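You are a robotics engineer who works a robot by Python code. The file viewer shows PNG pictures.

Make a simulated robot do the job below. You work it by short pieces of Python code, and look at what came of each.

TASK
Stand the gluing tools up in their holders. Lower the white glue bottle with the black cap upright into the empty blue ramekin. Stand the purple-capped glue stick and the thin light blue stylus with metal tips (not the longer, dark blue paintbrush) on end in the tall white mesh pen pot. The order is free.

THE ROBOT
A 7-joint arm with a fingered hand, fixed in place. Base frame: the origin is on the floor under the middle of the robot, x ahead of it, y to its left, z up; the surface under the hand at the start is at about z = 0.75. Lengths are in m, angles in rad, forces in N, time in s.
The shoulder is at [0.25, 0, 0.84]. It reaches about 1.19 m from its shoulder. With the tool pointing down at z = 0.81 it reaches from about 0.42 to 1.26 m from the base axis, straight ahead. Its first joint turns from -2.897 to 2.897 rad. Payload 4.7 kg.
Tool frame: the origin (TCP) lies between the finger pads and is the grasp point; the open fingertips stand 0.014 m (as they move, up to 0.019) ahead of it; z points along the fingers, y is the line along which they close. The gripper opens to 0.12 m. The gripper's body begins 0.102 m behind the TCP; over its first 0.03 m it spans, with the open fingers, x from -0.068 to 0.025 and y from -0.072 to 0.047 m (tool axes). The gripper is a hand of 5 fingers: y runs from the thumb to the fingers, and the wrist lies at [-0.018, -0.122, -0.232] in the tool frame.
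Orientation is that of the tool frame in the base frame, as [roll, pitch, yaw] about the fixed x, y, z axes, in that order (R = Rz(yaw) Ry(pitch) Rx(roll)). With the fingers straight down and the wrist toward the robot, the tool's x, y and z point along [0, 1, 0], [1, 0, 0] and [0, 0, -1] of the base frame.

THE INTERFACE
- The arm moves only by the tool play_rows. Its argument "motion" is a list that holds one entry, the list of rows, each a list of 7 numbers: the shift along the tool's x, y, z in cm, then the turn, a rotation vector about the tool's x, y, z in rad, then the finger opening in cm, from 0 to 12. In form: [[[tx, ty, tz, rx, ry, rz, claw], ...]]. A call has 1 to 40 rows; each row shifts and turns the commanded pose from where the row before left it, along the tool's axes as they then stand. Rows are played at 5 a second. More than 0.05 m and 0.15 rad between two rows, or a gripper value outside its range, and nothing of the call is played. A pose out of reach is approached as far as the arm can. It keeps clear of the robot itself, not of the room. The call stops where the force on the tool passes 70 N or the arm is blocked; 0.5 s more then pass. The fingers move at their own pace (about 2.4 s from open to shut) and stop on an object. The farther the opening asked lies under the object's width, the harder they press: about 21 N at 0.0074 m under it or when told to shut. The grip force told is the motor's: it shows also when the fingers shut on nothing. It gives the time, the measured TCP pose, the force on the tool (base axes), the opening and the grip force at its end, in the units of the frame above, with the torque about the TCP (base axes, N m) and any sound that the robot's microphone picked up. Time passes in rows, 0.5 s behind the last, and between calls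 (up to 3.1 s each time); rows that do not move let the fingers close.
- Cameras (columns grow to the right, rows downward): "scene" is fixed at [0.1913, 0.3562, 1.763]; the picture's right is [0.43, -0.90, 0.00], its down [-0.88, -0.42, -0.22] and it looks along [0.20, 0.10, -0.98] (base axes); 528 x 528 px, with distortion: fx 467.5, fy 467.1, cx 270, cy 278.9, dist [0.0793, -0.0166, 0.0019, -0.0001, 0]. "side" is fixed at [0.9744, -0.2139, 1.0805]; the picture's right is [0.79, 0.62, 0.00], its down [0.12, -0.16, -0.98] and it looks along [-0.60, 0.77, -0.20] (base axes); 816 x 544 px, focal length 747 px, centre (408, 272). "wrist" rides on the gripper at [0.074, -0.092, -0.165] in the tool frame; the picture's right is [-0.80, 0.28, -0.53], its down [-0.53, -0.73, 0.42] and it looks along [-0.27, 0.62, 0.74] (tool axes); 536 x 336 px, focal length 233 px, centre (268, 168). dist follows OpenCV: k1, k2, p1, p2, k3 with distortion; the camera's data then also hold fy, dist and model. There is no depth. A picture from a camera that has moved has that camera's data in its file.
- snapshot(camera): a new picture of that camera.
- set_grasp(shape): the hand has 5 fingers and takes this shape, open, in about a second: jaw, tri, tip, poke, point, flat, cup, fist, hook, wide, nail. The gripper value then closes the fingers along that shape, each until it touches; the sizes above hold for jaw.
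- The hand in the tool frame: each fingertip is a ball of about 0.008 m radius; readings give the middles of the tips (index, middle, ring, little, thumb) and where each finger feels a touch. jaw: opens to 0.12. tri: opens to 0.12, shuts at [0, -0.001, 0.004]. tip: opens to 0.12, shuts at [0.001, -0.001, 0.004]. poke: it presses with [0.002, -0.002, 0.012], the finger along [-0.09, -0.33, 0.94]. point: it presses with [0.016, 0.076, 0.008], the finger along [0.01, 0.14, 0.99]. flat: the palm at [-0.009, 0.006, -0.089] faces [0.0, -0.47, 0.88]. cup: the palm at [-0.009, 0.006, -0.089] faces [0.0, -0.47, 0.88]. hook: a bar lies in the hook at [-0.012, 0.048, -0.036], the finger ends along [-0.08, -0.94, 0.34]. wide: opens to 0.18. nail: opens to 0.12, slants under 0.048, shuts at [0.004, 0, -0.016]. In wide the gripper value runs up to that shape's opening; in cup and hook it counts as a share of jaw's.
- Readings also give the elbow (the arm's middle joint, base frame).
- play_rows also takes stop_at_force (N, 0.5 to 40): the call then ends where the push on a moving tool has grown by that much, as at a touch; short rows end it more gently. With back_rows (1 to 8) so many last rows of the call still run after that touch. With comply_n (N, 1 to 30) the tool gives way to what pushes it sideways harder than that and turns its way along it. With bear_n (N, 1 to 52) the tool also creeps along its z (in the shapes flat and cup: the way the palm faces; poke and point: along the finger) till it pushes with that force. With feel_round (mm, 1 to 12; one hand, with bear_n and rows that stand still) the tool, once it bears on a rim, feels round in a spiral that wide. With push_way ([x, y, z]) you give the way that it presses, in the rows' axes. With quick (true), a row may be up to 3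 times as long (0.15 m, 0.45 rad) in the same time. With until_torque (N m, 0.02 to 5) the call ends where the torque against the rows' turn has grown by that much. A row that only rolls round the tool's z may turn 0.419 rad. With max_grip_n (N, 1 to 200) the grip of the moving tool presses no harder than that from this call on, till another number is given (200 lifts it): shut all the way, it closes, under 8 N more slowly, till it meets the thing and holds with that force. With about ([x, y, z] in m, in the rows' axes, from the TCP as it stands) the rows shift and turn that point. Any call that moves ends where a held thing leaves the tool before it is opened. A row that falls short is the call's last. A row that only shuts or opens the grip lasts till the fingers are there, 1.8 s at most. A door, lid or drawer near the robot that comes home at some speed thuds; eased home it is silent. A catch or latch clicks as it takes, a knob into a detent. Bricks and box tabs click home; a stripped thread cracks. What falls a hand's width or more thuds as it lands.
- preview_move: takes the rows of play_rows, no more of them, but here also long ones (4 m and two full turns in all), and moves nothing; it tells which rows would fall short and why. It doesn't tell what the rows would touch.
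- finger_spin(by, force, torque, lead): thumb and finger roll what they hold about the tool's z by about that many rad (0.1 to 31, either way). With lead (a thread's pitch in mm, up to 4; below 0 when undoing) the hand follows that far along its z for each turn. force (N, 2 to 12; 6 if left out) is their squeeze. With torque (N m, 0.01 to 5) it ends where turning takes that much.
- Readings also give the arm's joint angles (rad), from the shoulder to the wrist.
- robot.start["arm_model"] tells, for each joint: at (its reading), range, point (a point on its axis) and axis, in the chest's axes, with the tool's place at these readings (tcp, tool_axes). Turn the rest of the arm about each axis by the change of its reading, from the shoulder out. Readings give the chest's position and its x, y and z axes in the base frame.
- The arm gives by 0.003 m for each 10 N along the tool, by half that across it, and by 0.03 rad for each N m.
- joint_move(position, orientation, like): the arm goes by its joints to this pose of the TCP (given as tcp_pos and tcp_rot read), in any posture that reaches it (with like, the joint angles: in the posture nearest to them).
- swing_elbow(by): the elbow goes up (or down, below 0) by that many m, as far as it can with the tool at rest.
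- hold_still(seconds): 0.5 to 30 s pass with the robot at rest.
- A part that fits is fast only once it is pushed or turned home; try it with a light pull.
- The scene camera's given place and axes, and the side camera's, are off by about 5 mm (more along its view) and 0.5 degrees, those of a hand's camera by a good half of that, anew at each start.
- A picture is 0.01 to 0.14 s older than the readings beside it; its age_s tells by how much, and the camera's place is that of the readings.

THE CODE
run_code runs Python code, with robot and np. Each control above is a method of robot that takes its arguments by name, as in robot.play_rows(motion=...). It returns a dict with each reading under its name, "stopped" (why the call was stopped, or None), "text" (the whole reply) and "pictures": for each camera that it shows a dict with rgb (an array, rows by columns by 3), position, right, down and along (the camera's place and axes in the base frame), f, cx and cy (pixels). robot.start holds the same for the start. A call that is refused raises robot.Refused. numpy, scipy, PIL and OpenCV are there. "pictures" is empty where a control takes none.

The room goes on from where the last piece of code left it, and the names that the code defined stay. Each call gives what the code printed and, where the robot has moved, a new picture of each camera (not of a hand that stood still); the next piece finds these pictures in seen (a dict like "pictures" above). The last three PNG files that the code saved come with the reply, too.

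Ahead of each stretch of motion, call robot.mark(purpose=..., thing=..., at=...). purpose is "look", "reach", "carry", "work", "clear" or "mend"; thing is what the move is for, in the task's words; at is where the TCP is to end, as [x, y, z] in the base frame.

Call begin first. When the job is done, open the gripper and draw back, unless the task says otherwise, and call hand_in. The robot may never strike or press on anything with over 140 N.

Request:
begin()

```text
The code runs in /workdir/runs/start0.
clock: 0.0
tcp_pos: [0.5095, 0.1272, 1.0109]
tcp_rot: [3.141, 0.0, 1.571]
contact_force: [0.1, 0.3, -0.3]
torque: [-0.02, 0.0, 0.01]
width: 0.1196
grip_force: 0.0
shape: jaw
fingertips: [[0.0061, 0.0675, 0.0039], [-0.0134, 0.0682, 0.0056], [-0.0336, 0.0695, -0.0005], [-0.0502, 0.0669, -0.0217], [0.0003, -0.0689, 0.0036]]
joint angles: [-0.672, -0.754, 0.201, 2.231, -0.466, 0.986, 0.836]
elbow: [0.0466, -0.1593, 1.2453]
chest position: [0.2498, -0.0002, 0.84]
chest axes: [[1.0, 0.0, -0.0001], [0.0, 1.0, 0.0], [0.0001, 0.0, 1.0]]
at 0 s; pictures: scene, wrist, side
```

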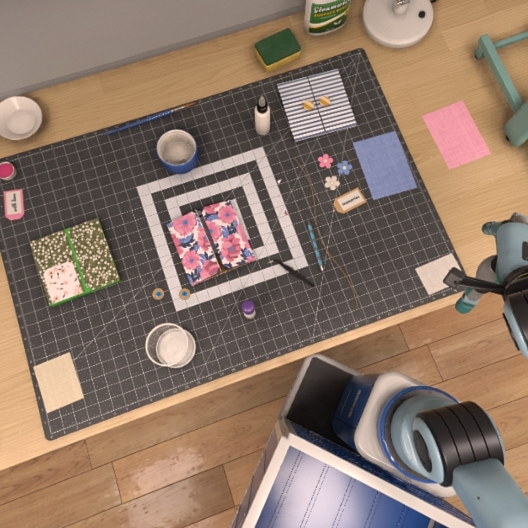

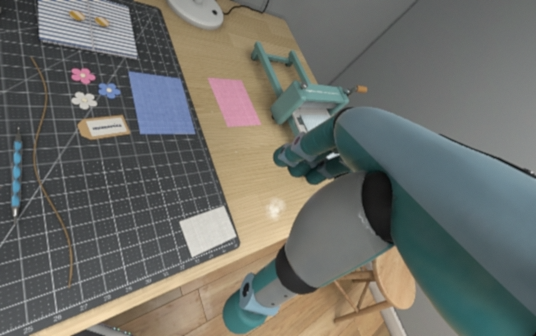

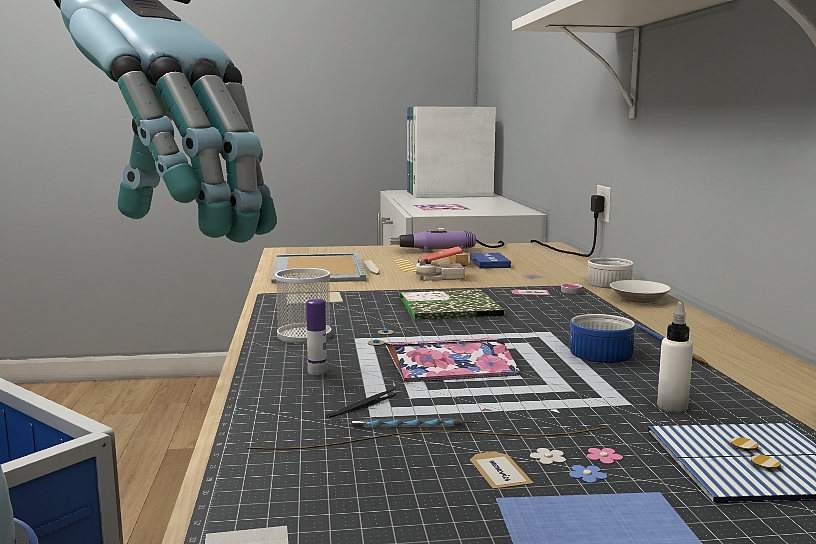

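```python
import numpy as np, cv2
from PIL import Image
S=robot.start
print(S.keys())
print(S['arm_model'])
for k,v in S['pictures'].items():
    print(k,{a:(b if a!='rgb' else b.shape) for a,b in v.items()})
def crop(p,x0,y0,x1,y1,s,name):
    im=Image.fromarray(p['rgb'][y0:y1,x0:x1]).resize(((x1-x0)*s,(y1-y0)*s),Image.BICUBIC); im.save(name)
P0=S['pictures']
crop(P0['scene'],130,80,370,380,4,'a.png')
crop(P0['side'],250,250,480,450,5,'b.png')
crop(P0['side'],540,270,740,430,6,'c.png')
```

```text
dict_keys(['stopped', 'text', 'clock', 'tcp_pos', 'tcp_rot', 'contact_force', 'torque', 'width', 'grip_force', 'shape', 'fingertips', 'joint angles', 'elbow', 'chest position', 'chest axes', 'pictures', 'arm_model'])
{'at': [-0.67108, -0.75468, 0.20089, 2.22983, -0.46565, 0.98541, 0.83584], 'range': [[-2.86234, 2.86234], [-1.46608, 2.05949], [-0.45379, 1.65806], [0.03491, 2.56563], [-2.86234, 2.86234], [-2.00713, 2.00713], [-3.00197, 3.00197]], 'point': [[0.0, 0.0, -0.1599], [-0.0001, 0.0, 0.0001], [-0.1309, -0.1039, 0.1777], [-0.203, -0.1611, 0.4074], [-0.0918, -0.0728, 0.4352], [0.1372, 0.1091, 0.4043], [0.1794, 0.1091, 0.3484]], 'axis': [[0.0001, 0.0, -1.0], [-0.6219, 0.7831, 0.0], [-0.6219, 0.7831, 0.0], [-0.6219, 0.7831, 0.0], [0.7788, 0.6184, -0.1048], [-0.5925, 0.6705, -0.4465], [0.6019, 0.0001, -0.7986]], 'slides': [False, False, False, False, False, False, False], 'tcp': [0.2597, 0.1269, 0.172], 'tool_axes': [[-0.0001, 1.0, 0.0], [1.0, 0.0001, 0.0001], [0.0001, 0.0, -1.0]]}
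scene {'position': array([0.1913, 0.3562, 1.763 ]), 'right': array([ 0.4314, -0.9022,  0.    ]), 'down': array([-0.8799, -0.4207, -0.2209]), 'along': array([ 0.1993,  0.0953, -0.9753]), 'f': 467.5, 'cx': 270.0, 'cy': 278.9, 'fy': 467.1, 'dist': array([ 0.0793, -0.0166,  0.0019, -0.0001,  0.    ]), 'model': 'radial', 'age_s': 0.074, 'rgb': (528, 528, 3)}
wrist {'position': array([0.4181, 0.2011, 1.178 ]), 'right': array([ 0.28  , -0.8045,  0.524 ]), 'down': array([-0.7323, -0.5319, -0.4253]), 'along': array([ 0.6208, -0.2646, -0.738 ]), 'f': 232.7, 'cx': 268.0, 'cy': 168.0, 'age_s': 0.036, 'rgb': (336, 536, 3)}
side {'position': array([ 0.9744, -0.2139,  1.0805]), 'right': array([0.7871, 0.6168, 0.    ]), 'down': array([ 0.1233, -0.1574, -0.9798]), 'along': array([-0.6044,  0.7712, -0.1999]), 'f': 747.3, 'cx': 408.0, 'cy': 272.0, 'age_s': 0.048, 'rgb': (544, 816, 3)}
at 0 s; pictures: a.png, b.png, c.png
```

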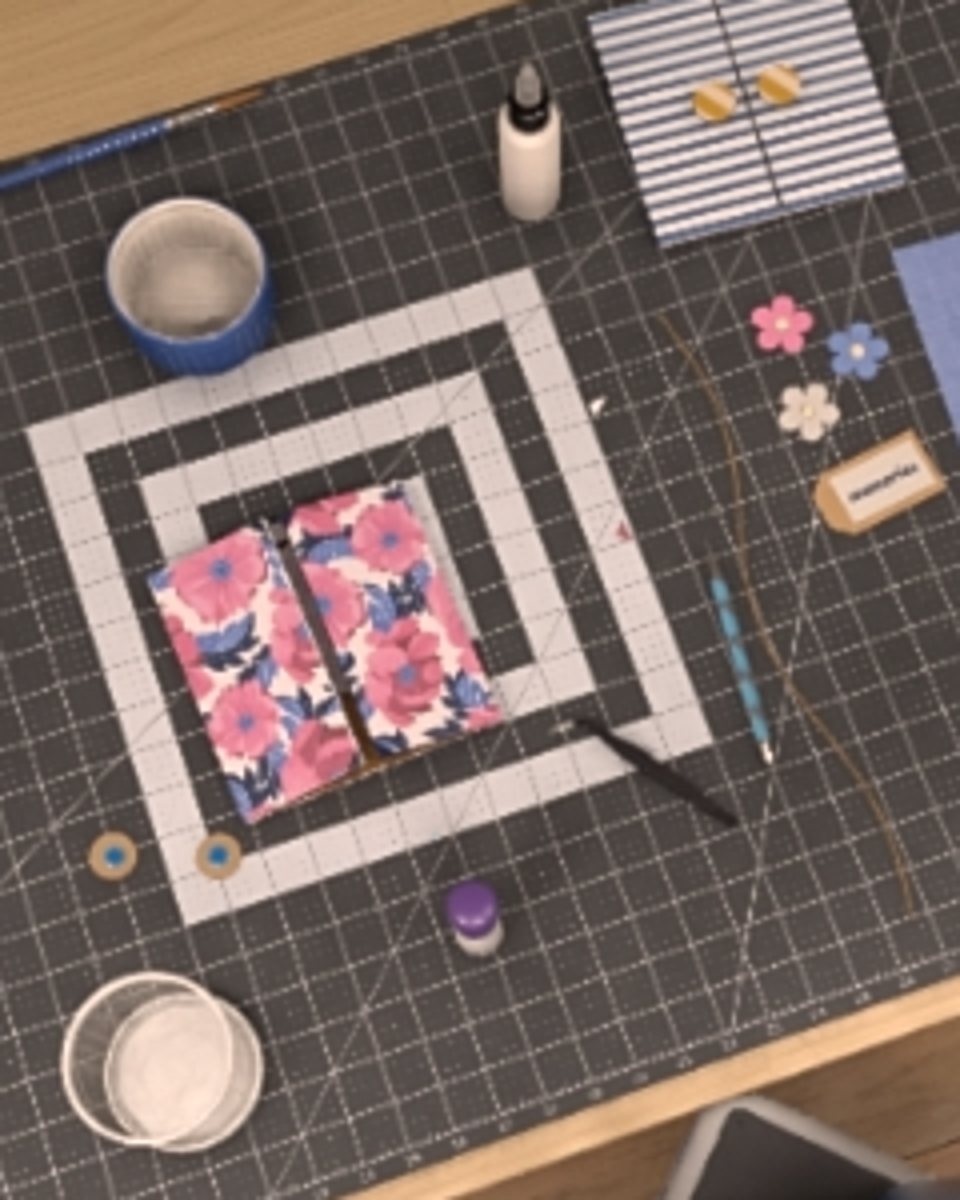

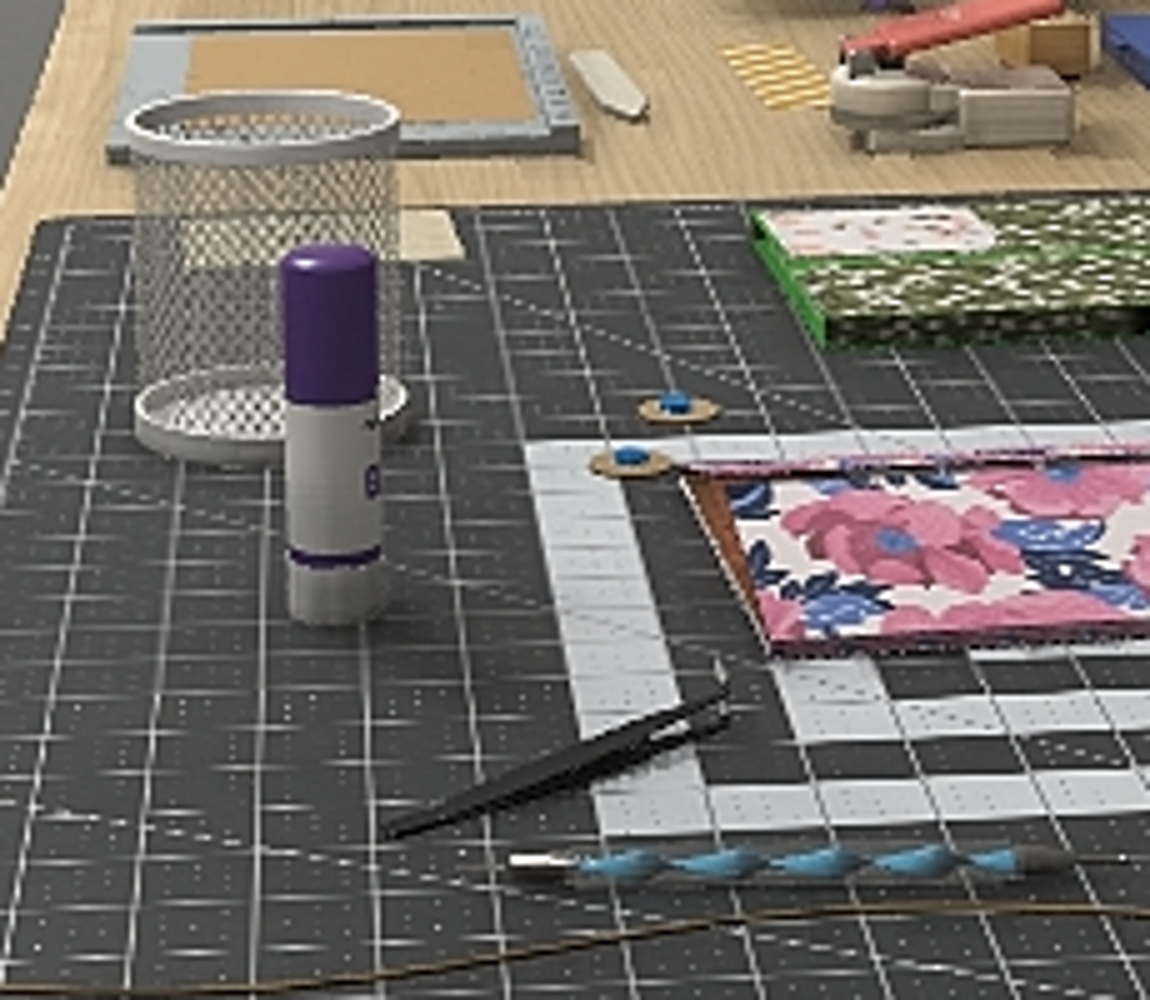

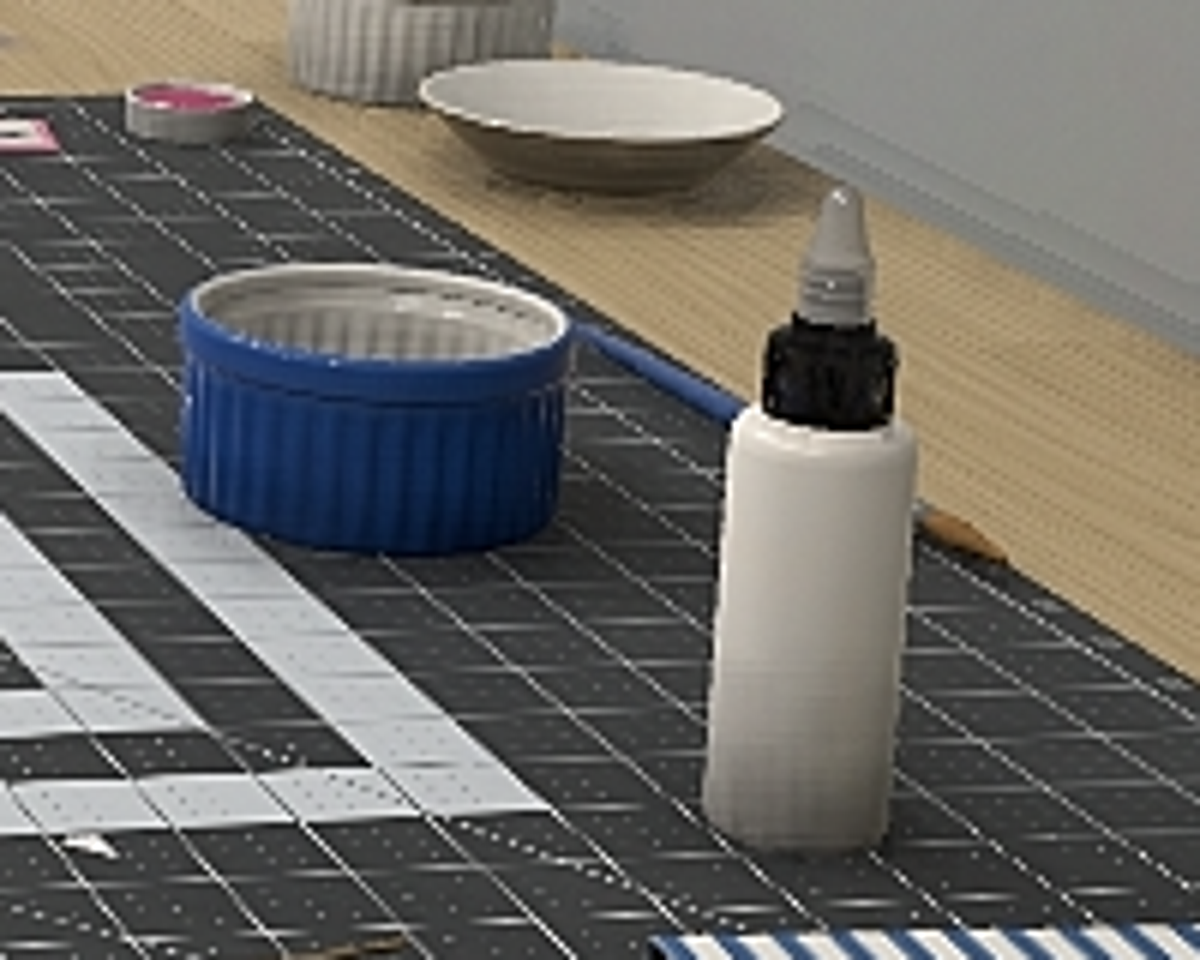

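```python
from scipy.spatial.transform import Rotation as Rot
from scipy.optimize import least_squares
def ray(p,u,v):
    fy=p.get('fy',p['f'])
    if 'dist' in p:
        K=np.array([[p['f'],0,p['cx']],[0,fy,p['cy']],[0,0,1]])
        x,y=cv2.undistortPoints(np.array([[[u,v]]],float),K,np.array(p['dist'],float))[0,0]
    else: x,y=(u-p['cx'])/p['f'],(v-p['cy'])/fy
    d=x*np.array(p['right'])+y*np.array(p['down'])+np.array(p['along'])
    return np.array(p['position']),d/np.linalg.norm(d)
def proj(p,X):
    X=np.atleast_2d(X)-p['position']
    x=X@p['right']/(X@p['along']); y=X@p['down']/(X@p['along'])
    if 'dist' in p:
        k1,k2,p1,p2,k3=p['dist']; r2=x*x+y*y; c=1+k1*r2+k2*r2**2+k3*r2**3
        x,y=x*c+2*p1*x*y+p2*(r2+2*x*x), y*c+p1*(r2+2*y*y)+2*p2*x*y
    return np.stack([p['f']*x+p['cx'],p.get('fy',p['f'])*y+p['cy']],-1)
def onz(p,u,v,z):
    o,d=ray(p,u,v); return o+d*(z-o[2])/d[2]
def tri(*obs):
    A=np.zeros((3,3));b=np.zeros(3);R=[]
    for p,u,v in obs:
        o,d=ray(p,u,v);M=np.eye(3)-np.outer(d,d);A+=M;b+=M@o;R.append((M,o))
    X=np.linalg.solve(A,b)
    return X.round(4),[round(float(np.linalg.norm(M@(X-o))),4) for M,o in R]
sc,sd,wr=P0['scene'],P0['side'],P0['wrist']
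A=lambda x,y:(sc,130+x/4-.5,80+y/4-.5)
B=lambda x,y:(sd,250+x/5-.5,250+y/5-.5)
C=lambda x,y:(sd,540+x/6-.5,270+y/6-.5)
print('bottle tip',tri(A(527,66),C(843,190)))
print('ramekin rim',tri(A(187,272),C(378,315)))
print('stick top',tri(A(472,905),B(328,256)))
print('pot rim',tri(A(148,1058),B(263,117)))
print('pot base',tri(A(183,1070),B(271,410)))
print('sq corner1',tri(A(531,266),C(552,812)))
print('sq corner2',tri(A(712,744),B(603,836)))
print('sq corner3',tri(A(187,924),B(526,442)))
print('button',tri(A(114,856),B(676,400)),tri(A(218,856),B(630,455)))
print('stylus blue ends',tri(A(763,742),B(580,864)),tri(A(718,578),B(1015,860)))
print('flowers',tri(A(782,324),(sd,604,454),(wr,82,75)),tri(A(857,351),(sd,588,472),(wr,109,90)),tri(A(808,411),(sd,548,455),(wr,84,100)))
crop(wr,0,100,100,260,7,'a.png')
crop(sd,320,390,500,450,7,'b.png')
crop(sc,290,205,345,285,12,'c.png')
```

```text
bottle tip (array([0.7132, 0.6259, 0.8818]), [0.0053, 0.0053])
ramekin rim (array([0.5639, 0.7651, 0.8019]), [0.0057, 0.0057])
stick top (array([0.3046, 0.4567, 0.852 ]), [0.0069, 0.0069])
pot rim (array([0.1708, 0.5634, 0.8546]), [0.0072, 0.0072])
pot base (array([0.1709, 0.5645, 0.7626]), [0.0082, 0.0082])
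sq corner1 (array([0.6733, 0.6061, 0.754 ]), [0.0061, 0.0061])
sq corner2 (array([0.4564, 0.388 , 0.7538]), [0.0065, 0.0065])
sq corner3 (array([0.241 , 0.6019, 0.7567]), [0.0073, 0.0073])
button (array([0.2567, 0.6541, 0.7612]), [0.0072, 0.0072]) (array([0.2809, 0.6038, 0.7597]), [0.0073, 0.0073])
stylus blue ends (array([0.4694, 0.3637, 0.7582]), [0.0053, 0.0053]) (array([0.5437, 0.4252, 0.759 ]), [0.0069, 0.0069])
flowers (array([0.7063, 0.4547, 0.7572]), [0.0063, 0.007, 0.0057]) (array([0.7102, 0.4082, 0.7569]), [0.0067, 0.0064, 0.006]) (array([0.6636, 0.4187, 0.7568]), [0.0066, 0.0071, 0.0057])
at 0 s; pictures: a.png, b.png, c.png
```

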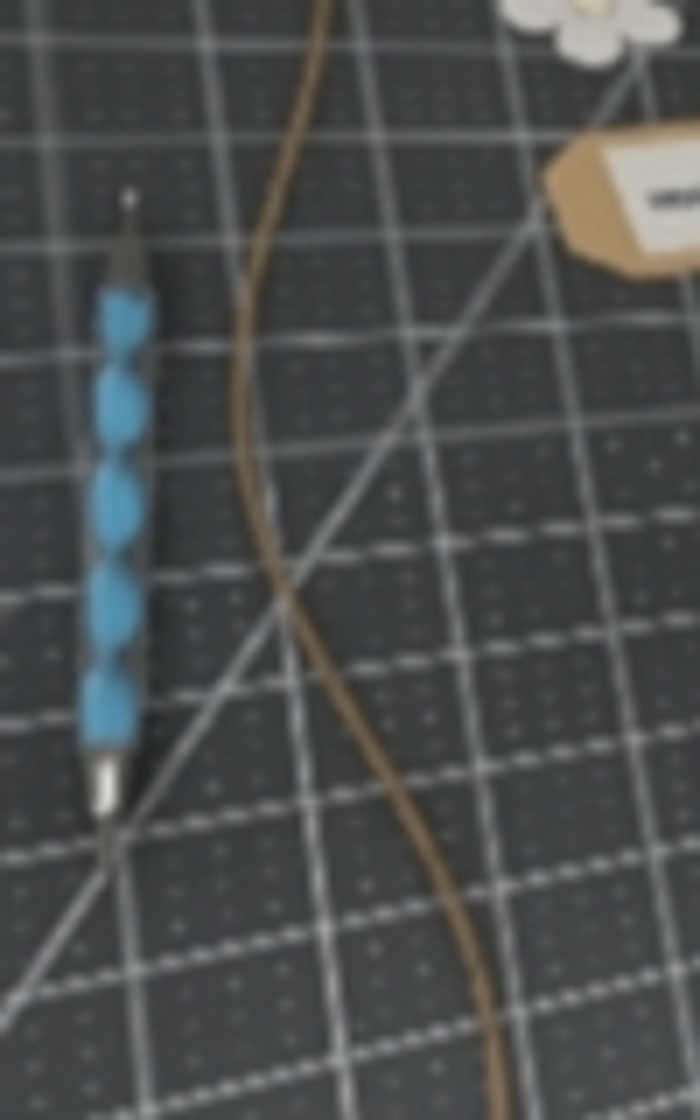

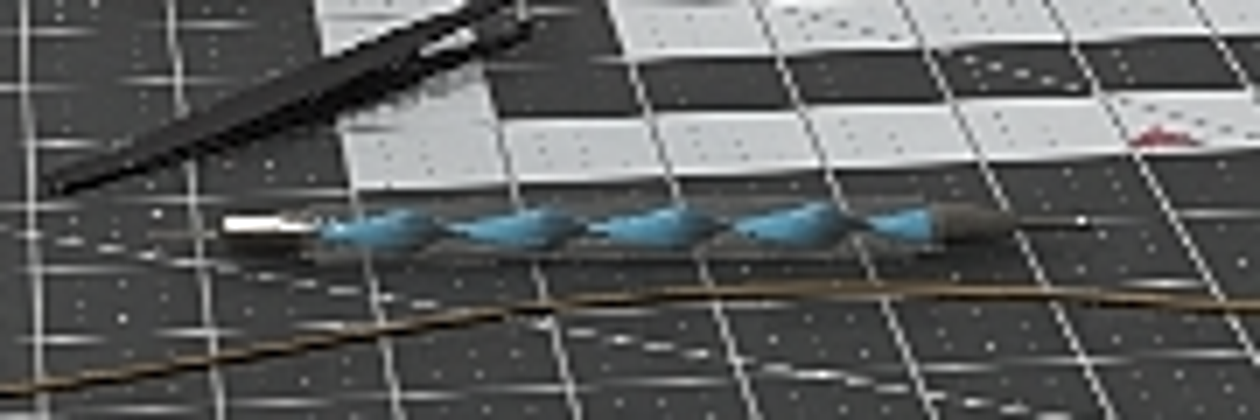

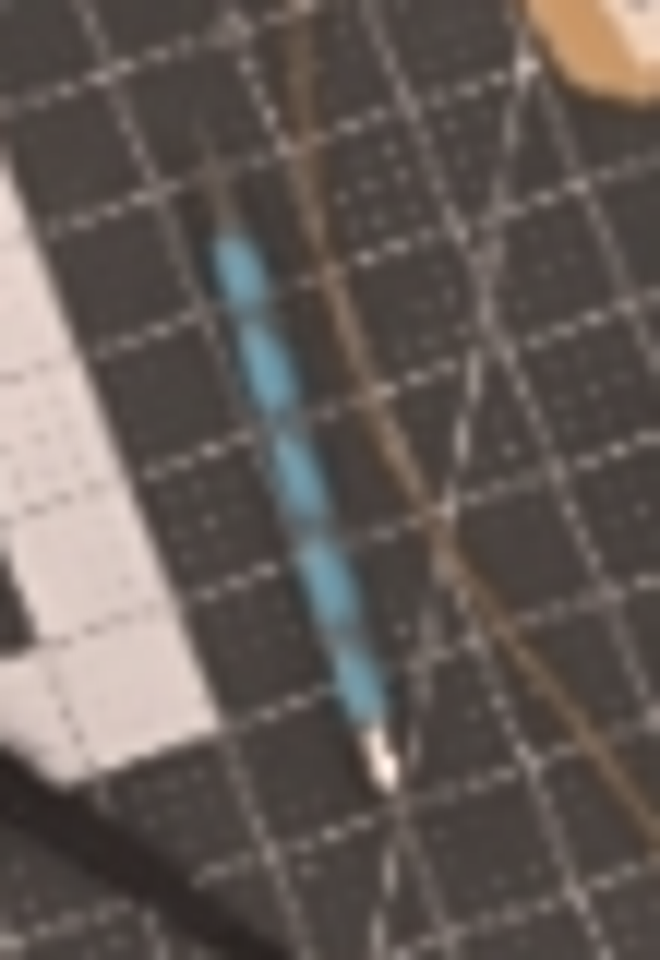

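```python
def ortho(p,x0,x1,y0,y1,z,res=0.0005):
    xs=np.arange(x0,x1,res); ys=np.arange(y1,y0,-res)
    X,Y=np.meshgrid(xs,ys)
    P=np.stack([X.ravel(),Y.ravel(),np.full(X.size,z)],1)
    uv=proj(p,P).reshape(*X.shape,2).astype(np.float32)
    bad=((P-p['position'])@p['along']<=0).reshape(X.shape); uv[bad]=-10
    return cv2.remap(p['rgb'],uv[...,0],uv[...,1],cv2.INTER_CUBIC)
for n,p in zip('abc',(sc,sd,wr)):
    Image.fromarray(ortho(p,0.2,0.9,0.05,0.75,0.753,0.0006)).save(n+'.png')
```

```text
at 0 s; pictures: a.png, b.png, c.png
```

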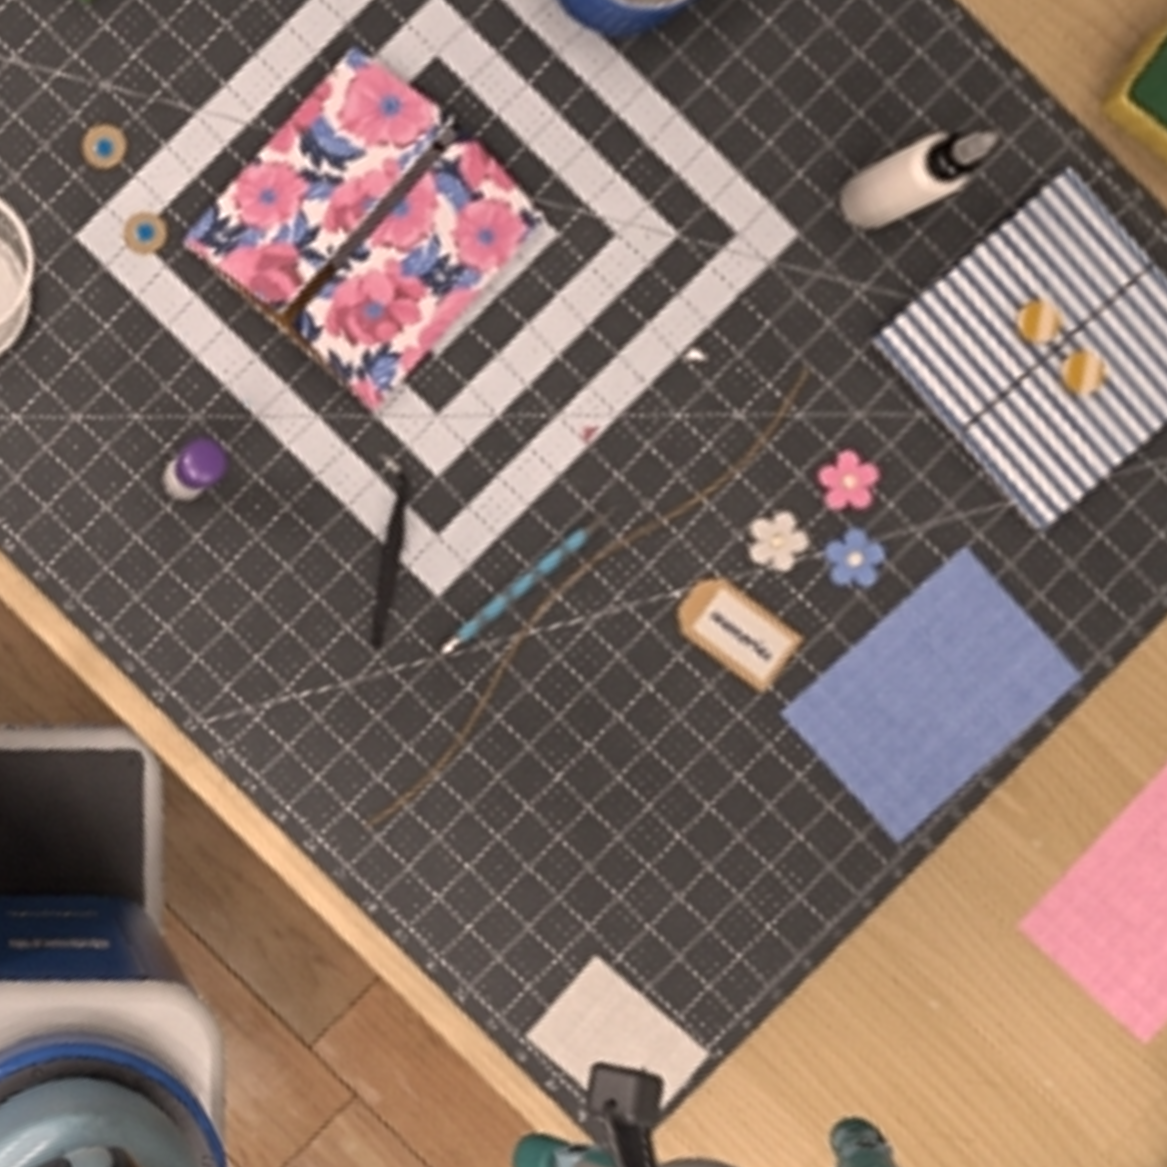

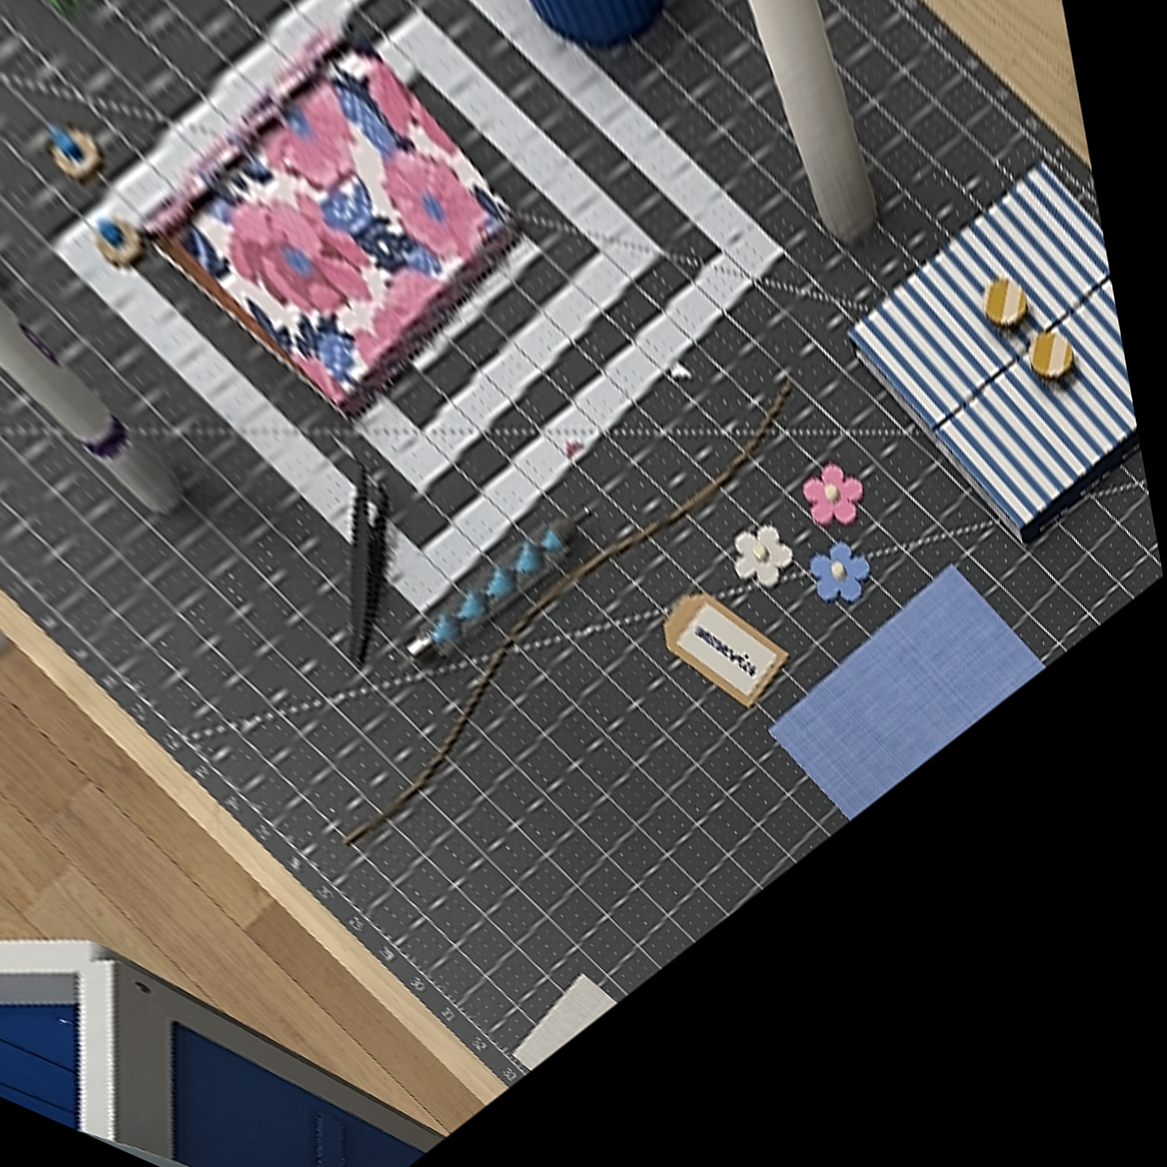

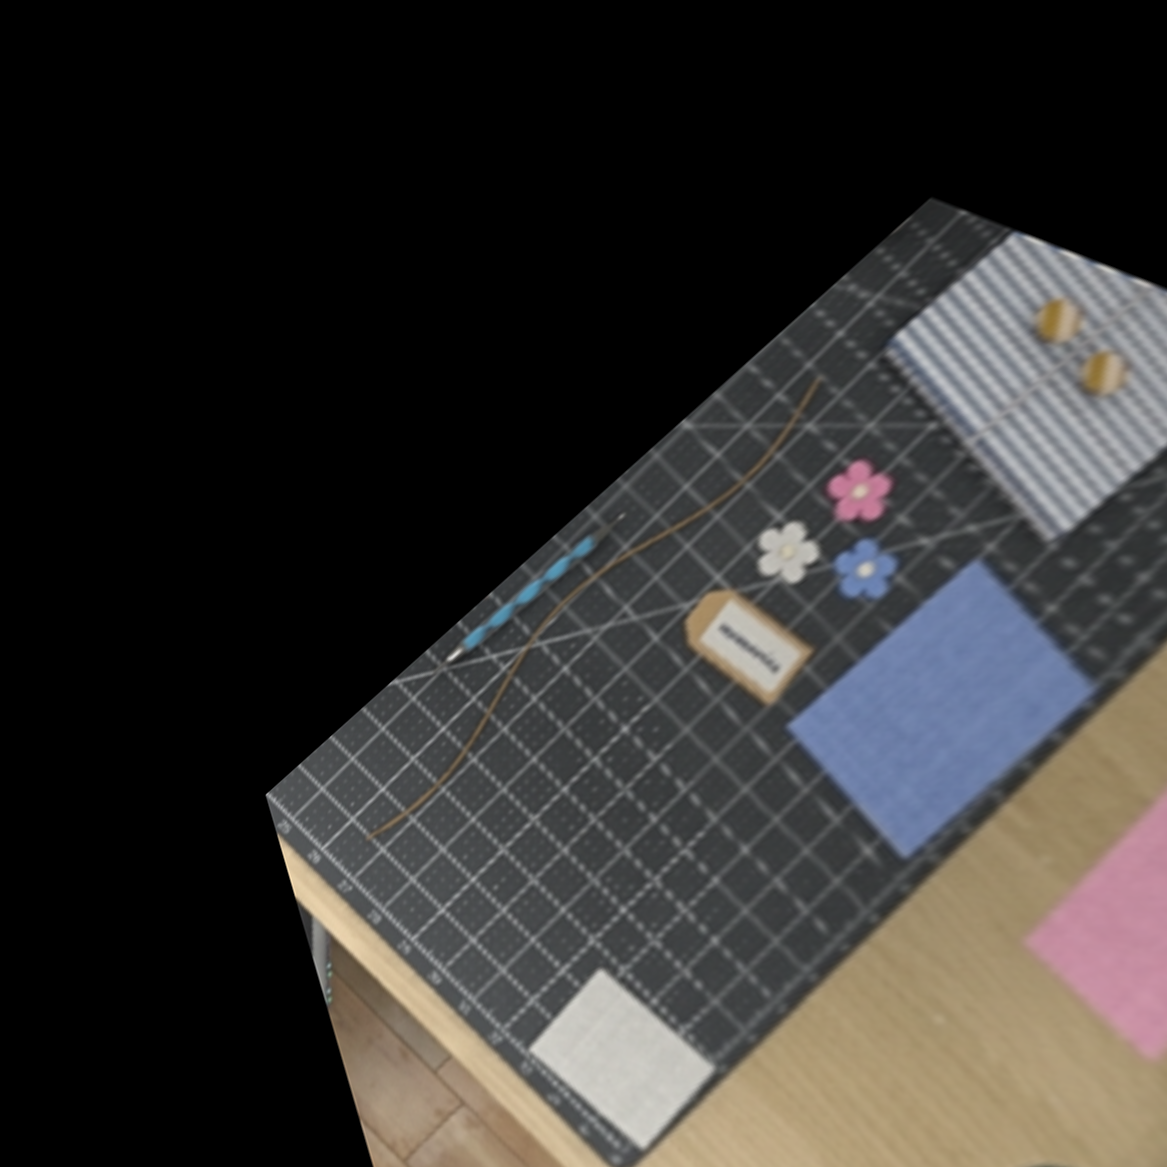

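```python
def o2uv(p,px,py): return proj(p,[0.2+px*0.0006,0.75-py*0.0006,0.753])[0]
cams={'sc':sc,'sd':sd,'wr':wr}
# name: (obs, height over mat or None, mat grid coords)
pts={
'c1':({'sc':(799,235),'sd':(785,252)},0,(12,12)),
'c2':({'sc':(440,596),'sd':(424,614)},0,(12,0)),
'c3':({'sc':(76,236),'sd':(54,248)},0,(0,0)),
'c1b':({'sc':(678,235),'sd':(663,252)},0,(10,10)),
'c2b':({'sc':(438,476),'sd':(421,494)},0,(10,2)),
'c1c':({'sc':(736,235),'sd':(722,252)},0,(11,11)),
'b1':({'sc':(967,547),'sd':(953,564),'wr':(980,558)},0.0005,None),
'b2':({'sc':(781,714),'sd':(769,733),'wr':(787,726)},0.0005,None),
'b3':({'sc':(897,843),'wr':(905,860)},0.0005,None),
'b4':({'sc':(1082,676),'wr':(1096,689)},0.0005,None),
'w1':({'sc':(596,955),'sd':(582,974),'wr':(600,968)},0.0005,None),
'w2':({'sc':(525,1035),'sd':(513,1055),'wr':(529,1049)},0.0005,None),
'w3':({'sc':(709,1054),'wr':(715,1069)},0.0005,None),
'p1':({'sc':(1019,927),'wr':(1024,942)},None,None),
'f1':({'sc':(849,481),'sd':(832,493),'wr':(860,491)},None,None),
'f2':({'sc':(778,541),'sd':(761,553),'wr':(788,552)},None,None),
'f3':({'sc':(855,558),'sd':(838,571),'wr':(865,569)},None,None),
'g1':({'sc':(1039,321),'sd':(1005,301),'wr':(1059,320)},None,None),
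'g2':({'sc':(1084,371),'sd':(1051,354),'wr':(1105,373)},None,None),
's1':({'sc':(369,829),'sd':(345,841),'wr':(368,838)},None,None),
't1':({'sc':(765,692),'sd':(751,708),'wr':(771,705)},None,None),
't2':({'sc':(803,638),'sd':(789,655),'wr':(812,651)},None,None),
}
OB={k:({c:o2uv(cams[c],*xy) for c,xy in v[0].items()},v[1],v[2]) for k,v in pts.items()}
OB['bt']=({'sc':np.array(A(527,66)[1:]),'sd':np.array(C(843,190)[1:])},None,None)
OB['rr']=({'sc':np.array(A(187,272)[1:]),'sd':np.array(C(378,315)[1:])},None,None)
OB['st']=({'sc':np.array(A(472,905)[1:]),'sd':np.array(B(328,256)[1:])},None,None)
OB['pr']=({'sc':np.array(A(148,1058)[1:]),'sd':np.array(B(263,117)[1:])},None,None)
def adj(p,d):
    q=dict(p); R=Rot.from_rotvec(d[3:]).as_matrix()
    q['position']=p['position']+d[:3]
    for a in('right','down','along'): q[a]=R@p[a]
    return q
def Rof(r): return Rot.from_euler('xyz',r['tcp_rot']).as_matrix()
names=list(OB)
X0=np.array([tri(*[(cams[c],*uv) for c,uv in OB[n][0].items()])[0] for n in names])
def res(x,extra=[]):
    cs={c:adj(cams[c],x[6*i:6*i+6]) for i,c in enumerate(cams)}
    z0,gx,gy,ga=x[18:22]; X=x[22:].reshape(-1,3); r=[]
    for i,c in enumerate(cams):
        k=0.6 if c=='wr' else 1
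        d=x[6*i:6*i+6]; p=cams[c]
        r+=[d[:3]@p['right']/(.003*k),d[:3]@p['down']/(.003*k),d[:3]@p['along']/(.006*k)]+list(d[3:]/(.006*k))
    for n,Xi in zip(names,X):
        ob,h,g=OB[n]
        for c,uv in ob.items(): r+=list((proj(cs[c],Xi)[0]-uv)/0.5)
        if h is not None: r.append((Xi[2]-z0-h)/0.0003)
        if g is not None:
            u=np.array([np.cos(ga),np.sin(ga)]);v=np.array([-u[1],u[0]])
            r+=list((np.array([gx,gy])+0.0254*(g[0]*u+g[1]*v)-Xi[:2])/0.0004)
    r.append((z0-0.753)/0.004)
    for c,Xe,uv,s in extra: r+=list((proj(cs[c],Xe)[0]-uv)/s)
    return np.array(r)
x0=np.r_[np.zeros(18),0.753,0.241,0.602,-np.pi/4,X0.ravel()]
sol=least_squares(res,x0); x=sol.x
print(sol.cost,x[:18].reshape(3,6).round(4),x[18:22])
for n,Xi in zip(names,x[22:].reshape(-1,3)): print(n,Xi.round(4))
cs={c:adj(cams[c],x[6*i:6*i+6]) for i,c in enumerate(cams)}
tips=np.array(S['tcp_pos'])+np.array(S['fingertips'])@Rof(S).T
def overlay(p,X,box,s,name,rad=0.008):
    x0,y0,x1,y1=box
    im=np.array(Image.fromarray(p['rgb'][y0:y1,x0:x1]).resize(((x1-x0)*s,(y1-y0)*s),Image.BICUBIC))
    for Xi,uv in zip(np.atleast_2d(X),proj(p,X)):
        c=(int((uv[0]+.5-x0)*s),int((uv[1]+.5-y0)*s)); cv2.circle(im,c,2,(255,0,0),-1)
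        if rad: cv2.circle(im,c,int(s*rad*p['f']/((Xi-p['position'])@p['along'])),(255,0,0),1)
    Image.fromarray(im).save(name)
overlay(cs['sd'],tips,(100,120,300,260),6,'a.png')
overlay(cs['sc'],tips,(430,200,528,350),7,'b.png')
overlay(cs['wr'],tips,(200,100,400,336),5,'c.png')
```

```text
14.092759697359298 [[ 0.0004 -0.0016 -0.002  -0.0052 -0.0015 -0.0059]
 [ 0.0006  0.0025  0.0021 -0.0013 -0.0033 -0.008 ]
 [ 0.0004 -0.0004 -0.002  -0.0016  0.0033  0.0023]] [ 0.75491617  0.24904089  0.59960125 -0.78815215]
c1 [0.6804 0.5985 0.7549]
c2 [0.4642 0.3836 0.7549]
c3 [0.249  0.5997 0.755 ]
c1b [0.6083 0.5986 0.7549]
c2b [0.464  0.4552 0.7549]
c1c [0.6439 0.5984 0.7549]
b1 [0.7798 0.4114 0.7555]
b2 [0.6687 0.3122 0.7553]
b3 [0.7378 0.2338 0.7554]
b4 [0.8492 0.3341 0.7554]
w1 [0.5571 0.1684 0.7555]
w2 [0.5153 0.1206 0.7554]
w3 [0.6253 0.1089 0.7554]
p1 [0.8129 0.1838 0.7512]
f1 [0.7093 0.4507 0.757 ]
f2 [0.6671 0.415  0.7571]
f3 [0.7124 0.4047 0.757 ]
g1 [0.8171 0.5438 0.7657]
g2 [0.8434 0.5135 0.7657]
s1 [0.4201 0.2455 0.7572]
t1 [0.659  0.3254 0.7558]
t2 [0.682  0.357  0.7559]
bt [0.7204 0.6186 0.8814]
rr [0.5727 0.759  0.801 ]
st [0.3115 0.4545 0.8514]
pr [0.1784 0.5622 0.8531]
at 0 s; pictures: a.png, b.png, c.png
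```

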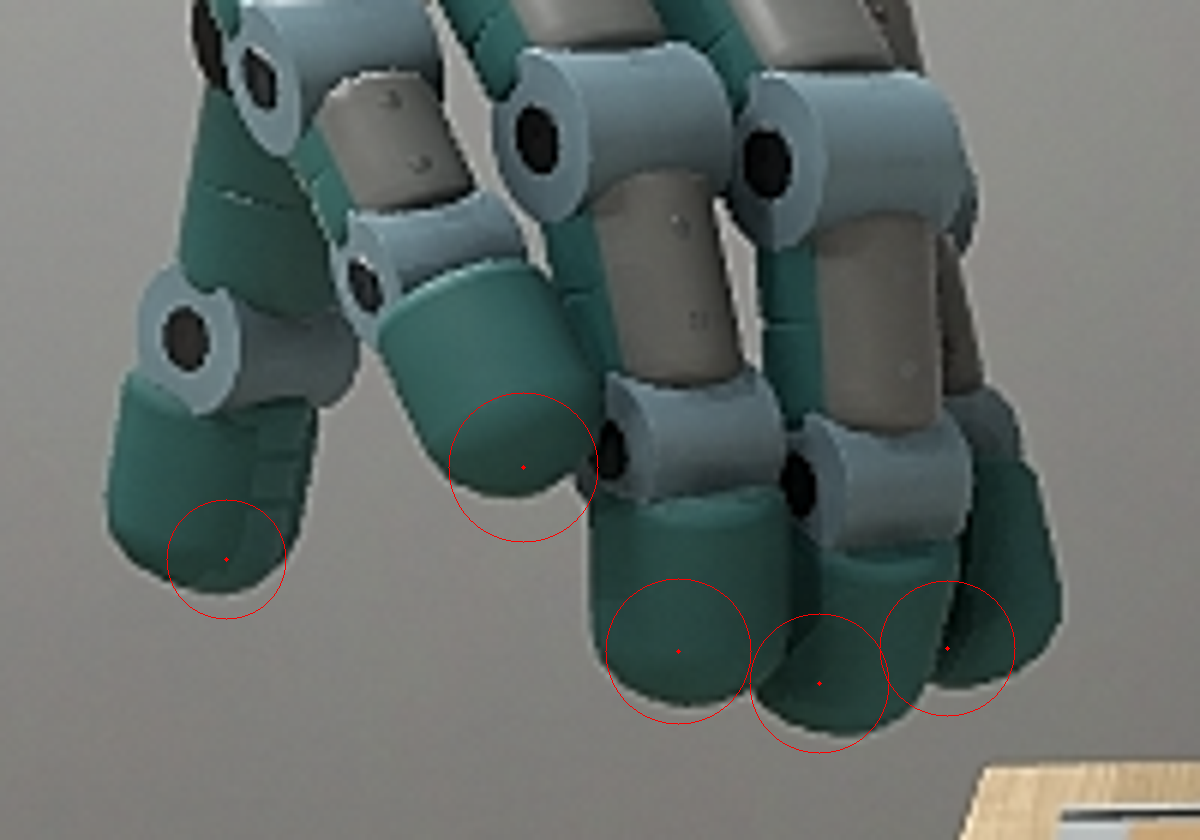

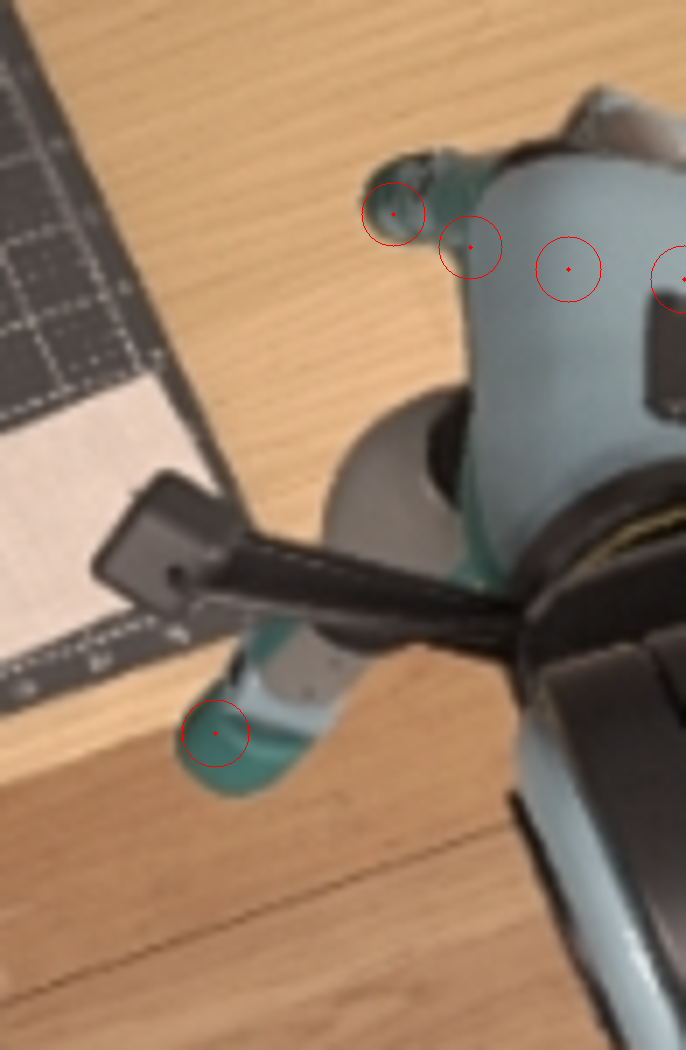

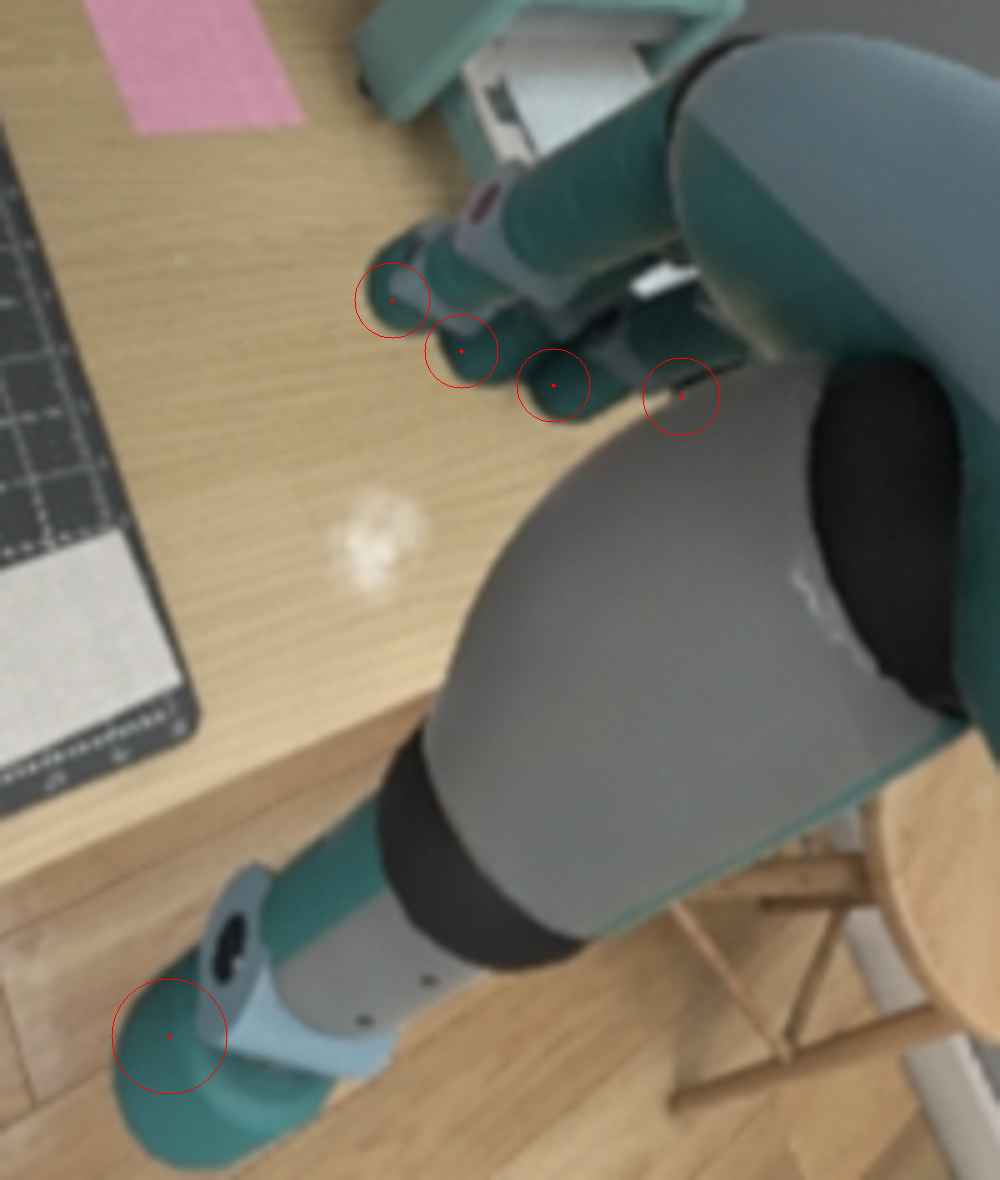

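```python
CAL={'scene':x[0:6].copy(),'side':x[6:12].copy()}
Rw0=Rof(S); dW=np.r_[Rw0.T@x[12:15],Rw0.T@x[15:18]]
def cal(p,name,r=None):
    if name in CAL: return adj(p,CAL[name])
    R=Rof(r); return adj(p,np.r_[R@dW[:3],R@dW[3:]])
def circ(c,r,z,n=48):
    t=np.linspace(0,2*np.pi,n); return np.c_[c[0]+r*np.cos(t),c[1]+r*np.sin(t),np.full(n,z)]
def draw(p,curves,box,s,name=None,pts=None):
    x0,y0,x1,y1=box
    im=np.array(Image.fromarray(p['rgb'][y0:y1,x0:x1]).resize(((x1-x0)*s,(y1-y0)*s),Image.BICUBIC))
    for Cv in curves:
        uv=((proj(p,Cv)+.5-[x0,y0])*s*16).astype(np.int32); cv2.polylines(im,[uv],False,(255,0,0),1,cv2.LINE_AA,4)
    if pts is not None:
        for uv in proj(p,pts): cv2.circle(im,(int((uv[0]+.5-x0)*s),int((uv[1]+.5-y0)*s)),3,(255,255,0),-1)
    if name: Image.fromarray(im).save(name)
    return im
ZM=0.7545
bot=np.array([0.7204,0.6186]);ram=np.array([0.5727,0.759]);stk=np.array([0.3115,0.4545]);pot=np.array([0.1784,0.5622])
cv_=[circ(bot,.018,ZM+.002),circ(bot,.018,ZM+.08),circ(bot,.0125,ZM+.098),circ(ram,.045,.801),circ(ram,.043,ZM+.003),circ(stk,.0123,ZM),circ(stk,.0123,.849),circ(pot,.041,.853),circ(pot,.041,ZM)]
draw(cs['sd'],cv_,(260,255,350,385),9,'a.png');draw(cs['sd'],cv_,(560,290,700,420),8,'b.png');draw(cs['sc'],cv_,(130,85,290,380),4,'c.png')
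AM=S['arm_model']; q0=np.array(AM['at']); CH=np.array([0.25,0,0.84])
def fk(q):
    R=np.eye(3);t=np.zeros(3);P=[]
    for i in range(7):
        a=np.array(AM['axis'][i]);a=a/np.linalg.norm(a);p=np.array(AM['point'][i])
        P.append(R@p+t+CH)
        Ri=Rot.from_rotvec(a*(q[i]-q0[i])).as_matrix(); t=R@(p-Ri@p)+t; R=R@Ri
    return R@np.array(AM['tcp'])+t+CH, R@np.array(AM['tool_axes']).T, np.array(P)
rng=np.array(AM['range'])
def ik(p,R,qi):
    def f(q):
        a,b,_=fk(q); return np.r_[(a-p)*100,Rot.from_matrix(b@R.T).as_rotvec()*30,(q-qi)*0.05]
    s=least_squares(f,np.clip(qi,rng[:,0]+.01,rng[:,1]-.01),bounds=(rng[:,0],rng[:,1])); return s.x,np.linalg.norm(s.fun[:6])
def Rdown(az,tilt=0):
    a=np.radians(az); y=np.array([np.cos(a),np.sin(a),0]); z=np.array([0,0,-1.]); R=np.c_[np.cross(y,z),y,z]
    return R@Rot.from_rotvec([0,np.radians(tilt),0]).as_matrix()
q=q0
for nm,p,R in [('bot',[*bot,.825],Rdown(50)),('ram',[*ram,.83],Rdown(62)),('stk',[*stk,.84],Rdown(85)),('pot',[*pot,.85],Rdown(97)),('sty',[.53,.41,.76],Rdown(130)),('mid',[.35,.5,.98],Rdown(140,-35)),('pot2',[*pot,.88],Rdown(150,-70))]:
    q,e=ik(np.array(p),R,q); print(nm,q.round(2),round(e,3),R[:,0].round(2),R[:,2].round(2)); print(fk(q)[2][2:].round(2).tolist())
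```

```text
bot [-0.9   0.34  0.3   1.47 -0.05  0.39  0.07] 0.0 [-0.77  0.64  0.  ] [ 0.  0. -1.]
[[0.3, 0.06, 1.07], [0.41, 0.2, 1.24], [0.5, 0.31, 1.21], [0.66, 0.51, 1.06], [0.68, 0.55, 1.0]]
ram [-1.16  0.45  0.26  1.33 -0.1   0.46  0.15] 0.0 [-0.88  0.47  0.  ] [ 0.  0. -1.]
[[0.29, 0.1, 1.06], [0.37, 0.27, 1.22], [0.43, 0.4, 1.19], [0.53, 0.64, 1.06], [0.55, 0.68, 1.01]]
stk [-1.37 -0.38  0.46  2.16  0.27  0.27 -0.35] 0.0 [-1.    0.09  0.  ] [ 0.  0. -1.]
[[0.23, -0.09, 1.07], [0.24, -0.03, 1.31], [0.27, 0.1, 1.25], [0.32, 0.33, 1.07], [0.32, 0.37, 1.02]]
pot [-1.66 -0.15  0.42  1.93  0.07  0.29 -0.1 ] 0.0 [-0.99 -0.12  0.  ] [ 0.  0. -1.]
[[0.25, -0.04, 1.08], [0.24, 0.07, 1.3], [0.23, 0.21, 1.26], [0.21, 0.44, 1.08], [0.21, 0.48, 1.03]]
sty [-0.72 -0.1   0.71  1.71  0.81  0.98 -2.07] 0.0 [-0.77 -0.64  0.  ] [ 0.  0. -1.]
[[0.23, -0.02, 1.08], [0.36, 0.1, 1.26], [0.46, 0.19, 1.19], [0.62, 0.33, 0.99], [0.6, 0.36, 0.94]]
mid [-1.23 -0.54  0.59  1.87  0.8   0.6  -1.96] 0.0 [-0.53 -0.63 -0.57] [ 0.37  0.44 -0.82]
[[0.21, -0.12, 1.05], [0.23, -0.07, 1.29], [0.28, 0.07, 1.28], [0.37, 0.33, 1.18], [0.36, 0.38, 1.13]]
pot2 [-1.79 -0.7   1.09  1.91  0.15 -0.46 -1.47] 0.0 [-0.17 -0.3  -0.94] [ 0.47  0.81 -0.34]
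[[0.28, -0.15, 1.03], [0.26, -0.02, 1.24], [0.23, 0.1, 1.17], [0.18, 0.32, 0.98], [0.17, 0.38, 0.96]]
at 0 s; pictures: a.png, b.png, c.png
```

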